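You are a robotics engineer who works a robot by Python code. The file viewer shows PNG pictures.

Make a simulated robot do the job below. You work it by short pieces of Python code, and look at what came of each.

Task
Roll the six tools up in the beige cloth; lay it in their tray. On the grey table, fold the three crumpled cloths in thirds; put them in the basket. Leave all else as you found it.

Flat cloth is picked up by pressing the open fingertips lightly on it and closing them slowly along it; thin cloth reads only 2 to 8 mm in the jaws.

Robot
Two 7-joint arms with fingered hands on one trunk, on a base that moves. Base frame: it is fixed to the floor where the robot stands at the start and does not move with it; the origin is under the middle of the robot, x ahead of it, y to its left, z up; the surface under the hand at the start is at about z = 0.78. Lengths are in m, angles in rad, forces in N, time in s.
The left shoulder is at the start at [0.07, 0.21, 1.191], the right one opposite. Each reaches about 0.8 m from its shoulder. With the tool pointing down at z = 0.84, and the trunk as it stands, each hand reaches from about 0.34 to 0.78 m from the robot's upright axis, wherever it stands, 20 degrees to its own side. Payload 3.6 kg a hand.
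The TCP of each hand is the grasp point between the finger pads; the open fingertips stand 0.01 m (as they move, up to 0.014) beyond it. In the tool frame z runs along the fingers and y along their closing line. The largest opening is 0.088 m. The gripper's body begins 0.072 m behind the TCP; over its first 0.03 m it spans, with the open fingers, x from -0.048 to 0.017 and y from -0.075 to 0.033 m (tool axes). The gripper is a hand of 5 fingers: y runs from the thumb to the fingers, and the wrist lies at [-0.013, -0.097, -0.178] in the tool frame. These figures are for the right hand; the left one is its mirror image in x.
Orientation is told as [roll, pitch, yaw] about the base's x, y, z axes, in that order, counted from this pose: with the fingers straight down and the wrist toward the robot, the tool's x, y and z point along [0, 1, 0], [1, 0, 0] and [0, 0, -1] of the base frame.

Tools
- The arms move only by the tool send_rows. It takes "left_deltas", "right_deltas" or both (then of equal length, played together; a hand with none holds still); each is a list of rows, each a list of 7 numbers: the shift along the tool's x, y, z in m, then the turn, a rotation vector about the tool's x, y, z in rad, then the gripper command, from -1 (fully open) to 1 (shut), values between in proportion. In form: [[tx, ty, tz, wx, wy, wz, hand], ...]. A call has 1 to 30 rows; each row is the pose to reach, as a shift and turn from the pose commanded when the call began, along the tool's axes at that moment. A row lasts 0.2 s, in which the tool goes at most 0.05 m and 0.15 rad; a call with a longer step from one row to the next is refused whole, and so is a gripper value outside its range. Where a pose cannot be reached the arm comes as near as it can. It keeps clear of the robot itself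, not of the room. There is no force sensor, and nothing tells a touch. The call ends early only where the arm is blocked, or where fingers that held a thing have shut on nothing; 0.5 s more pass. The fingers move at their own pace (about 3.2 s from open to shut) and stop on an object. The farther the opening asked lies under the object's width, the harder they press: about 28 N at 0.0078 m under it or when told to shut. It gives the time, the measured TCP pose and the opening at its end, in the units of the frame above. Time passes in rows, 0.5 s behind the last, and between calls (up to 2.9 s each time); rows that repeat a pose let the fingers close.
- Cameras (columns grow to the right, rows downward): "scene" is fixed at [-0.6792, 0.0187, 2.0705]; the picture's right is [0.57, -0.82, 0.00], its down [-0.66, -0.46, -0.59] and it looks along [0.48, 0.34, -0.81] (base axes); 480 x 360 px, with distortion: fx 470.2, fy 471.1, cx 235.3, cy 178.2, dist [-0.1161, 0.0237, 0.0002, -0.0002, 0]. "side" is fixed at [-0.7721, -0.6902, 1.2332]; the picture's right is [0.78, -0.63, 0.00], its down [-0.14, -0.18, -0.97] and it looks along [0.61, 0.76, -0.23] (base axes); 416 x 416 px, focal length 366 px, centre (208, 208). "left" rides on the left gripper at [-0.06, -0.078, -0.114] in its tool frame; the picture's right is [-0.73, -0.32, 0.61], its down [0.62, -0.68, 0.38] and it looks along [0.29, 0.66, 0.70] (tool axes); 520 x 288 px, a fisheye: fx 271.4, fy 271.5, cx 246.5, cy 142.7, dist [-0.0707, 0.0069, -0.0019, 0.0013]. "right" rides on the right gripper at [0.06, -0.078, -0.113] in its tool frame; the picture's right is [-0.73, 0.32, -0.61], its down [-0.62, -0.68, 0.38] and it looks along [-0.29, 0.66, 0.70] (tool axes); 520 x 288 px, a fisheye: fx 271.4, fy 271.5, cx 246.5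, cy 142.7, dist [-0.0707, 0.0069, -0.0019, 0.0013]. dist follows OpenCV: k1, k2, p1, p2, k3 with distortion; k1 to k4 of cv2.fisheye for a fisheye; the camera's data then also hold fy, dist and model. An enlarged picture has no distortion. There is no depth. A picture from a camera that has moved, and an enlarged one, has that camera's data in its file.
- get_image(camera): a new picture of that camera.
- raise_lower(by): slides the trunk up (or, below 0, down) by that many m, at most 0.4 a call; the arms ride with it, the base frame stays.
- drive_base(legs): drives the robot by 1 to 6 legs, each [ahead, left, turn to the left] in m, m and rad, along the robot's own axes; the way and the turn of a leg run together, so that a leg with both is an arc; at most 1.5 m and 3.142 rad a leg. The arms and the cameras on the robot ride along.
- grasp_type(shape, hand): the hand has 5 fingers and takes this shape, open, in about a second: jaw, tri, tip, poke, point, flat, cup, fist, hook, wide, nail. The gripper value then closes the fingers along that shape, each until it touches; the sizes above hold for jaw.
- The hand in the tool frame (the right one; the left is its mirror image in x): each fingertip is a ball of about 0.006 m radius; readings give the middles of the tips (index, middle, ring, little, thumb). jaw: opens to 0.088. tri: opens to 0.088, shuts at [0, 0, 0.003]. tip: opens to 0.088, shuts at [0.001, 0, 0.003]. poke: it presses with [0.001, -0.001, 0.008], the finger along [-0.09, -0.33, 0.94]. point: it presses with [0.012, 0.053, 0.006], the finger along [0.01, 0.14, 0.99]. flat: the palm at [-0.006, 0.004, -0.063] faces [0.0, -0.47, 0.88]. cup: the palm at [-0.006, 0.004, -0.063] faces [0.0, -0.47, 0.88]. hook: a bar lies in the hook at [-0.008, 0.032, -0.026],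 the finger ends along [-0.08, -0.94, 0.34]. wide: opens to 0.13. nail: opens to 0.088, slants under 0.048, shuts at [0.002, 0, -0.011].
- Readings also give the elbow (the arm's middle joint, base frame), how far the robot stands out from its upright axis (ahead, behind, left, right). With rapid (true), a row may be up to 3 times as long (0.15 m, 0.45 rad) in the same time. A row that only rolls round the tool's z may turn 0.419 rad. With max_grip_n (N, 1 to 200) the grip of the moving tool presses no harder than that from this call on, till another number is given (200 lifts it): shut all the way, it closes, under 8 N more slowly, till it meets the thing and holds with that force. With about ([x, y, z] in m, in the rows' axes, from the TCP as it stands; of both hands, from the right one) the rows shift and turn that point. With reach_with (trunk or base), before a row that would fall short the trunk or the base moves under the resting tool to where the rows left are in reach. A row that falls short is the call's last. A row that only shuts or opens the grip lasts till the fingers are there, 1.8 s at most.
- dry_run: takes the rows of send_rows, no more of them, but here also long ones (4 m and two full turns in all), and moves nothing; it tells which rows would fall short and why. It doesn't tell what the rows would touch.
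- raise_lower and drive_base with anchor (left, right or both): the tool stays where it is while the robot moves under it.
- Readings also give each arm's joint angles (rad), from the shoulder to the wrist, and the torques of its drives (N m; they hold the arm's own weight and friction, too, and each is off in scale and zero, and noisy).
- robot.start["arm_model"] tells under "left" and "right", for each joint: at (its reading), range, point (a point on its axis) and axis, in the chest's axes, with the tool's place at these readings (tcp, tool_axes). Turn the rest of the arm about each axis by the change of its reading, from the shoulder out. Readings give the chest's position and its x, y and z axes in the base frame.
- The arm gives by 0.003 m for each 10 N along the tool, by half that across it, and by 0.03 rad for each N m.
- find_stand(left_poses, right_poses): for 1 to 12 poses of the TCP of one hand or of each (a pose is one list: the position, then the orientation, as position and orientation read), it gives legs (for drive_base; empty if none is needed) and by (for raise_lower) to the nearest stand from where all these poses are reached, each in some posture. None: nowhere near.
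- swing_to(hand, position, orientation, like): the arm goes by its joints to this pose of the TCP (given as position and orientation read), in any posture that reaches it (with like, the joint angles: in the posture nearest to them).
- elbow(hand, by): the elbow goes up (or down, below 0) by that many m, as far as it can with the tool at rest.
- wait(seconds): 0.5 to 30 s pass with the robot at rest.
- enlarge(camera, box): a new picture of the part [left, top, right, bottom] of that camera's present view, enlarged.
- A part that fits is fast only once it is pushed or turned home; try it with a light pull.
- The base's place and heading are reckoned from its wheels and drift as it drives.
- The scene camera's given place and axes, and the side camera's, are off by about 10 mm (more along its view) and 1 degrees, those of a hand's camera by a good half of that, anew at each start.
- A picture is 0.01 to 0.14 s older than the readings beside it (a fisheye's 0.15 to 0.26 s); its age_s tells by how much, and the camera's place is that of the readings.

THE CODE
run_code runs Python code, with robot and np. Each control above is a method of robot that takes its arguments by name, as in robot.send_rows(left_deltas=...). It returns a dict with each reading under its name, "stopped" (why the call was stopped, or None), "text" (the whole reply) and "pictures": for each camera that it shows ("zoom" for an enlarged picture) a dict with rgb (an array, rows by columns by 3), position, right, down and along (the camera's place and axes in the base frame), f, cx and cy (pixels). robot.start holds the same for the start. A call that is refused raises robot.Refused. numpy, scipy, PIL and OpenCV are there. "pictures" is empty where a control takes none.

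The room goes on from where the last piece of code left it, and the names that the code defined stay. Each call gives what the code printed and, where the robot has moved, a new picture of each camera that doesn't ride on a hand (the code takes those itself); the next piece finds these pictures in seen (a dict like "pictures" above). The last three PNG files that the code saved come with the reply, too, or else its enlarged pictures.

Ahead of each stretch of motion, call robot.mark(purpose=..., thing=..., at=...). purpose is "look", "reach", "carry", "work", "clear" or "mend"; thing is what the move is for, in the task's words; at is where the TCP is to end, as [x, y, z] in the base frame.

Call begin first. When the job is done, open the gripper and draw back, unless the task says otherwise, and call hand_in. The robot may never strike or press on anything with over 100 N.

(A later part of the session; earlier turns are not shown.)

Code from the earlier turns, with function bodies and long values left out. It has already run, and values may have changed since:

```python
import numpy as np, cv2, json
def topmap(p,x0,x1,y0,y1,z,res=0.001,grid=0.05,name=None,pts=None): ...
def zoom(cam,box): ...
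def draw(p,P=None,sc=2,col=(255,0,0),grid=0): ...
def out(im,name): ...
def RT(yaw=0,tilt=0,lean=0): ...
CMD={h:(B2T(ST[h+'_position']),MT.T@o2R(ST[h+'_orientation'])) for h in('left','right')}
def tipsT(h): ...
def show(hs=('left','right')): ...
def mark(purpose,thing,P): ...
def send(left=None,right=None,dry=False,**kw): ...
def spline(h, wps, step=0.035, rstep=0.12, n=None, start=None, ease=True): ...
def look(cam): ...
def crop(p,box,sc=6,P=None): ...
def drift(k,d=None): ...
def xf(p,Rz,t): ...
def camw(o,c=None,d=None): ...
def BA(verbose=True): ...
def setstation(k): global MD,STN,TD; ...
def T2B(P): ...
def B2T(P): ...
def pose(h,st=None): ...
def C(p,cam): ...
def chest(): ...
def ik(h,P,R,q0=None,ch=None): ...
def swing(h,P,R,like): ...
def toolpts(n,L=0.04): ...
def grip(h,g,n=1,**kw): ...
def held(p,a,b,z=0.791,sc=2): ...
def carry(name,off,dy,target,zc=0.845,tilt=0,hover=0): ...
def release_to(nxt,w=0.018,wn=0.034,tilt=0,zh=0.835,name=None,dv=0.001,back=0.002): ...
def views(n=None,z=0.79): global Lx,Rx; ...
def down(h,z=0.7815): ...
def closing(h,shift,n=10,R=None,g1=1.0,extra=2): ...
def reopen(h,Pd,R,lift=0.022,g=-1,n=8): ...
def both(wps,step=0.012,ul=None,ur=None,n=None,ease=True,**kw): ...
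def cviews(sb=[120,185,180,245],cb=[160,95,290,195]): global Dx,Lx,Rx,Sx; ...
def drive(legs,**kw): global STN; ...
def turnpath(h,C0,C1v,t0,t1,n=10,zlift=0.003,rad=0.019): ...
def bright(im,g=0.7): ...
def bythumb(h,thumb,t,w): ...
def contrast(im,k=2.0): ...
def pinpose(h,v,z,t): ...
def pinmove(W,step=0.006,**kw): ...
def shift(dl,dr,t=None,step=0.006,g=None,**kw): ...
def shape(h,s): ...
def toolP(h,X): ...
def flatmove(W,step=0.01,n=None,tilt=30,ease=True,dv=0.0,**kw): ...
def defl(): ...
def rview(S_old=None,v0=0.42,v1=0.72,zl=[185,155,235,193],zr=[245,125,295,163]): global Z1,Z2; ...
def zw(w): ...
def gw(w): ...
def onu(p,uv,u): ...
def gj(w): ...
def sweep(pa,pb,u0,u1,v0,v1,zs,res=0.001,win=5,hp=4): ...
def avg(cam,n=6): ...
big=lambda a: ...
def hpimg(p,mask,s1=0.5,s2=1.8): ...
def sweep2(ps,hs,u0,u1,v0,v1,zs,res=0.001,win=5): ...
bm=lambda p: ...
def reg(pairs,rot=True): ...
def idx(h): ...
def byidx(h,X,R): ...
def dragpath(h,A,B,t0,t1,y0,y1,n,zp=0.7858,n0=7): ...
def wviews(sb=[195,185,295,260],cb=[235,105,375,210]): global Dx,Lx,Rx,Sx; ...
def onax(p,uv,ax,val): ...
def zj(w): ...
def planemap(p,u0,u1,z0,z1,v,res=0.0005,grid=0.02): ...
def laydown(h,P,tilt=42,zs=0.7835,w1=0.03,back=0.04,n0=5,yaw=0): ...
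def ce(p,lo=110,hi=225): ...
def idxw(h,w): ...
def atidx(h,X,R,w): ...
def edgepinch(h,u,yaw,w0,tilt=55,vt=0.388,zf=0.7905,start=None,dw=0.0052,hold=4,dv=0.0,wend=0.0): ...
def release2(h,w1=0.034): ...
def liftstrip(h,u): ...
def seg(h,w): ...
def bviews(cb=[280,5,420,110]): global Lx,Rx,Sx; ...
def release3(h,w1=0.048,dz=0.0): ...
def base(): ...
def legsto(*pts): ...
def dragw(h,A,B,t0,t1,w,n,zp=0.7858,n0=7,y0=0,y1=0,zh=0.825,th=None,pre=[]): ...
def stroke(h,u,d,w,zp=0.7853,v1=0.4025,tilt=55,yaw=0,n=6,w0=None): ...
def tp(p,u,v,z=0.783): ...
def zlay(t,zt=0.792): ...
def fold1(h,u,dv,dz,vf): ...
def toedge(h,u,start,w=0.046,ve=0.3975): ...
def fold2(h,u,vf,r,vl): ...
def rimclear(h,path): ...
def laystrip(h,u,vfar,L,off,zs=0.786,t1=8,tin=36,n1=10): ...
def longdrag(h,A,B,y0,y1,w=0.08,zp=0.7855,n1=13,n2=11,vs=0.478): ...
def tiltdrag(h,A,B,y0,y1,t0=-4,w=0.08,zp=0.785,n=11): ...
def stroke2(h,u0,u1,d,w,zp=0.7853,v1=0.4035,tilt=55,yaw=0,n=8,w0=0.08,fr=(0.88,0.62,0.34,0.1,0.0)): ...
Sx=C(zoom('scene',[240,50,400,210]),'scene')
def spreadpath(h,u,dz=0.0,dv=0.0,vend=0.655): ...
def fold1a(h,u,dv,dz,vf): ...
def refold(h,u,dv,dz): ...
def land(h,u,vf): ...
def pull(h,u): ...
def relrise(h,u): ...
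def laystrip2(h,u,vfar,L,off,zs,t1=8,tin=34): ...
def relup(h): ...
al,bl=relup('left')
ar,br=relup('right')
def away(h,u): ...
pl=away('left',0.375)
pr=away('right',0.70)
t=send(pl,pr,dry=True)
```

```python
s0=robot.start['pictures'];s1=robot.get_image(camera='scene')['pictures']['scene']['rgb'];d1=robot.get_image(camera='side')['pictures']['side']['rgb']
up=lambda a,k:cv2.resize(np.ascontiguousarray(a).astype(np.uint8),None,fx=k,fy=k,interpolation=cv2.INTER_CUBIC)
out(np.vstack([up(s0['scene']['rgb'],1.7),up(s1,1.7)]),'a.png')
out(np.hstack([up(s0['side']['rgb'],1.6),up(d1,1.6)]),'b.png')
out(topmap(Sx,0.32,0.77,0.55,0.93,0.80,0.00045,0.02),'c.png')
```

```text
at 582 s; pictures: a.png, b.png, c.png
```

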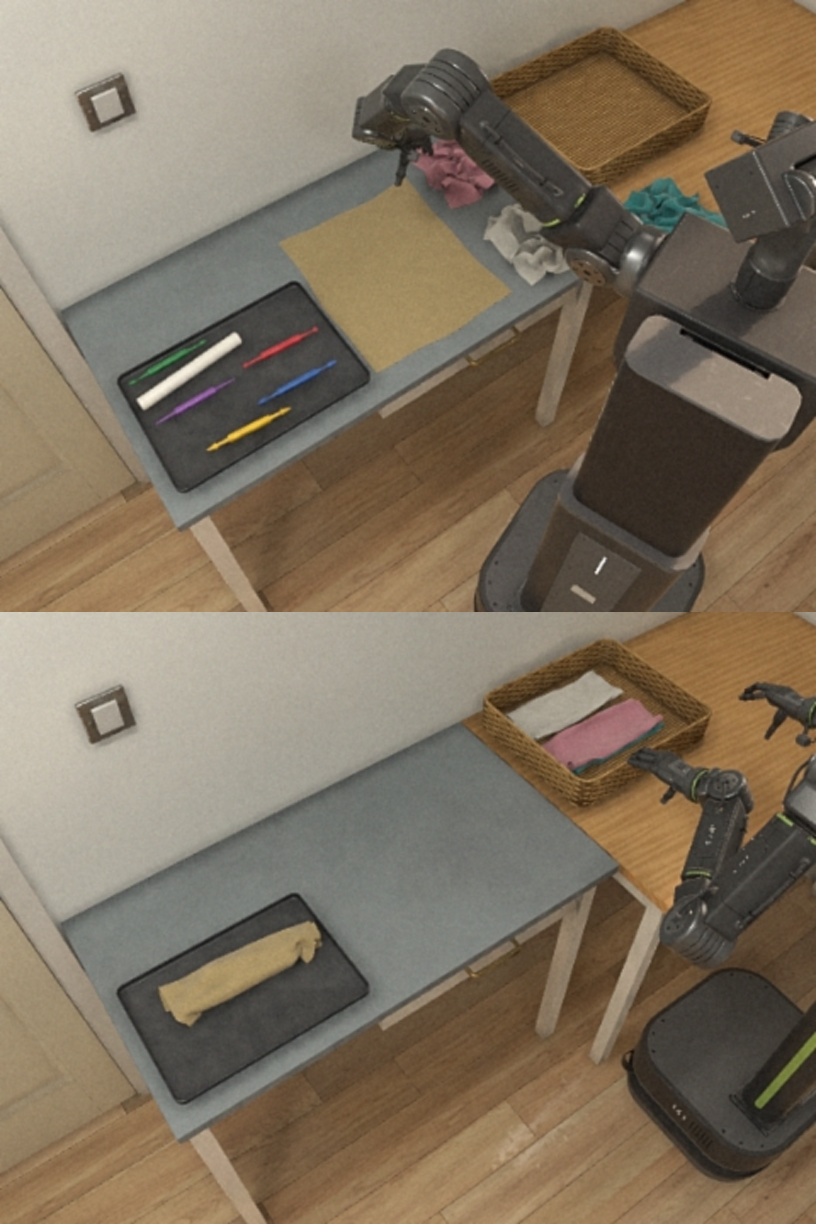

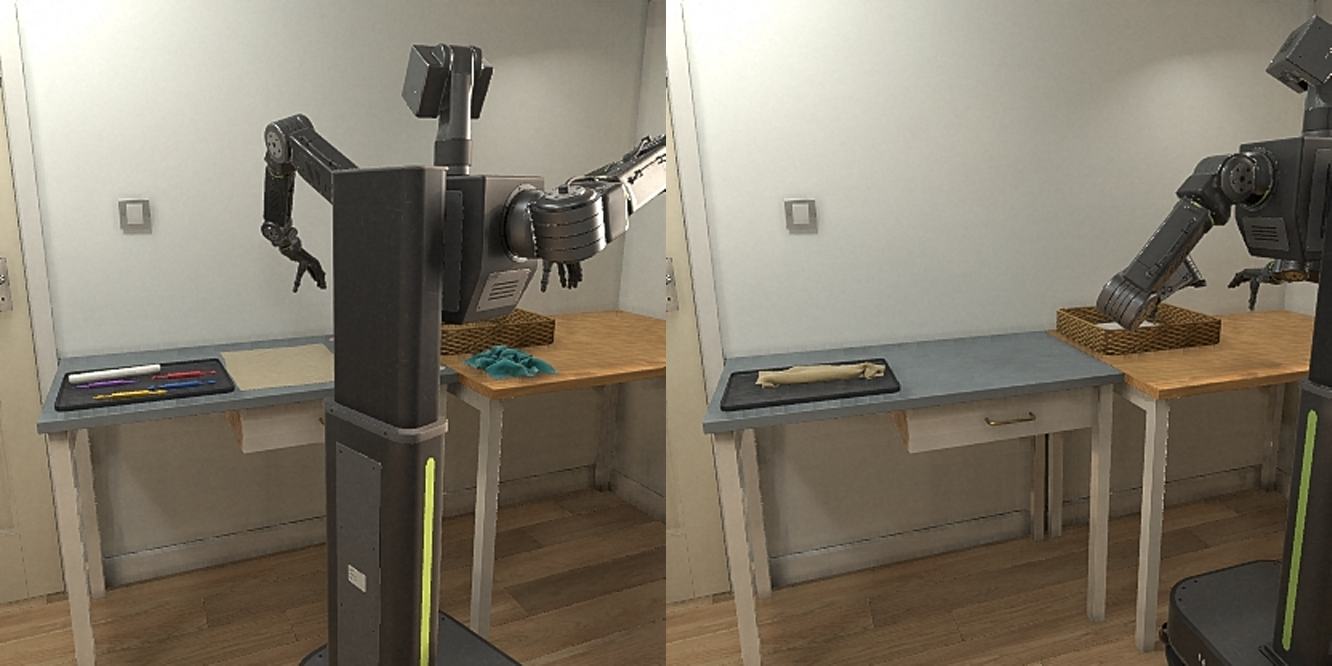

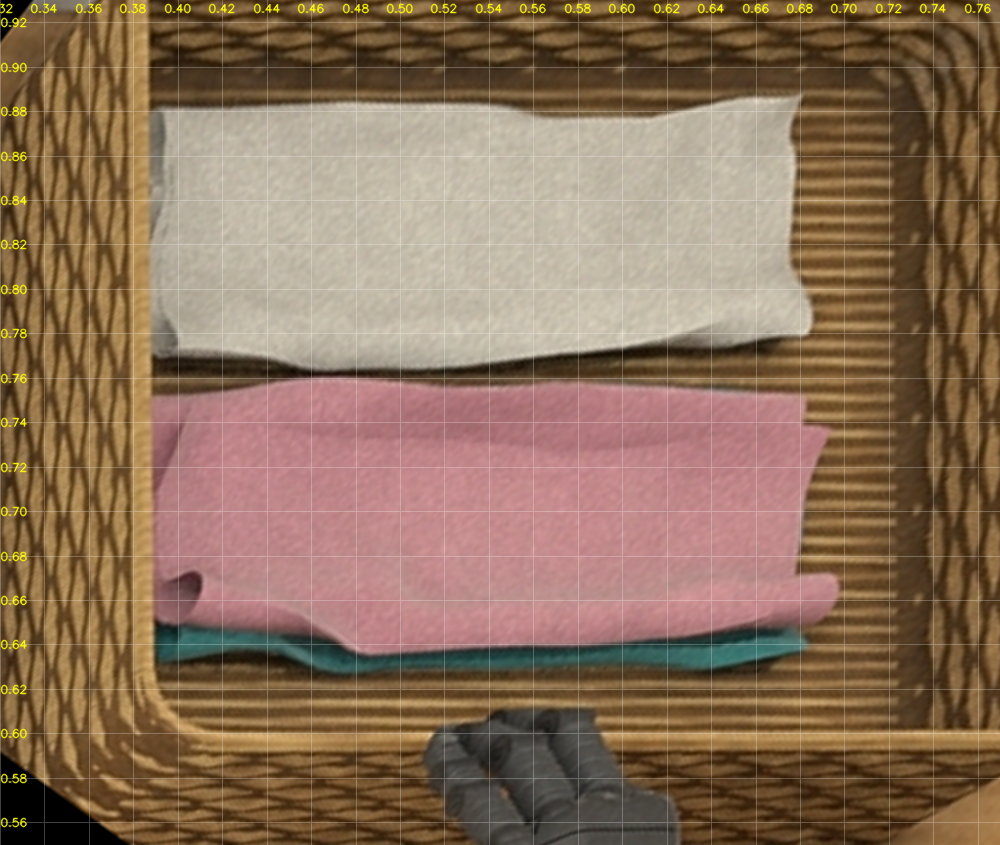

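Request:
hand_in()

```text
Handed in.
```

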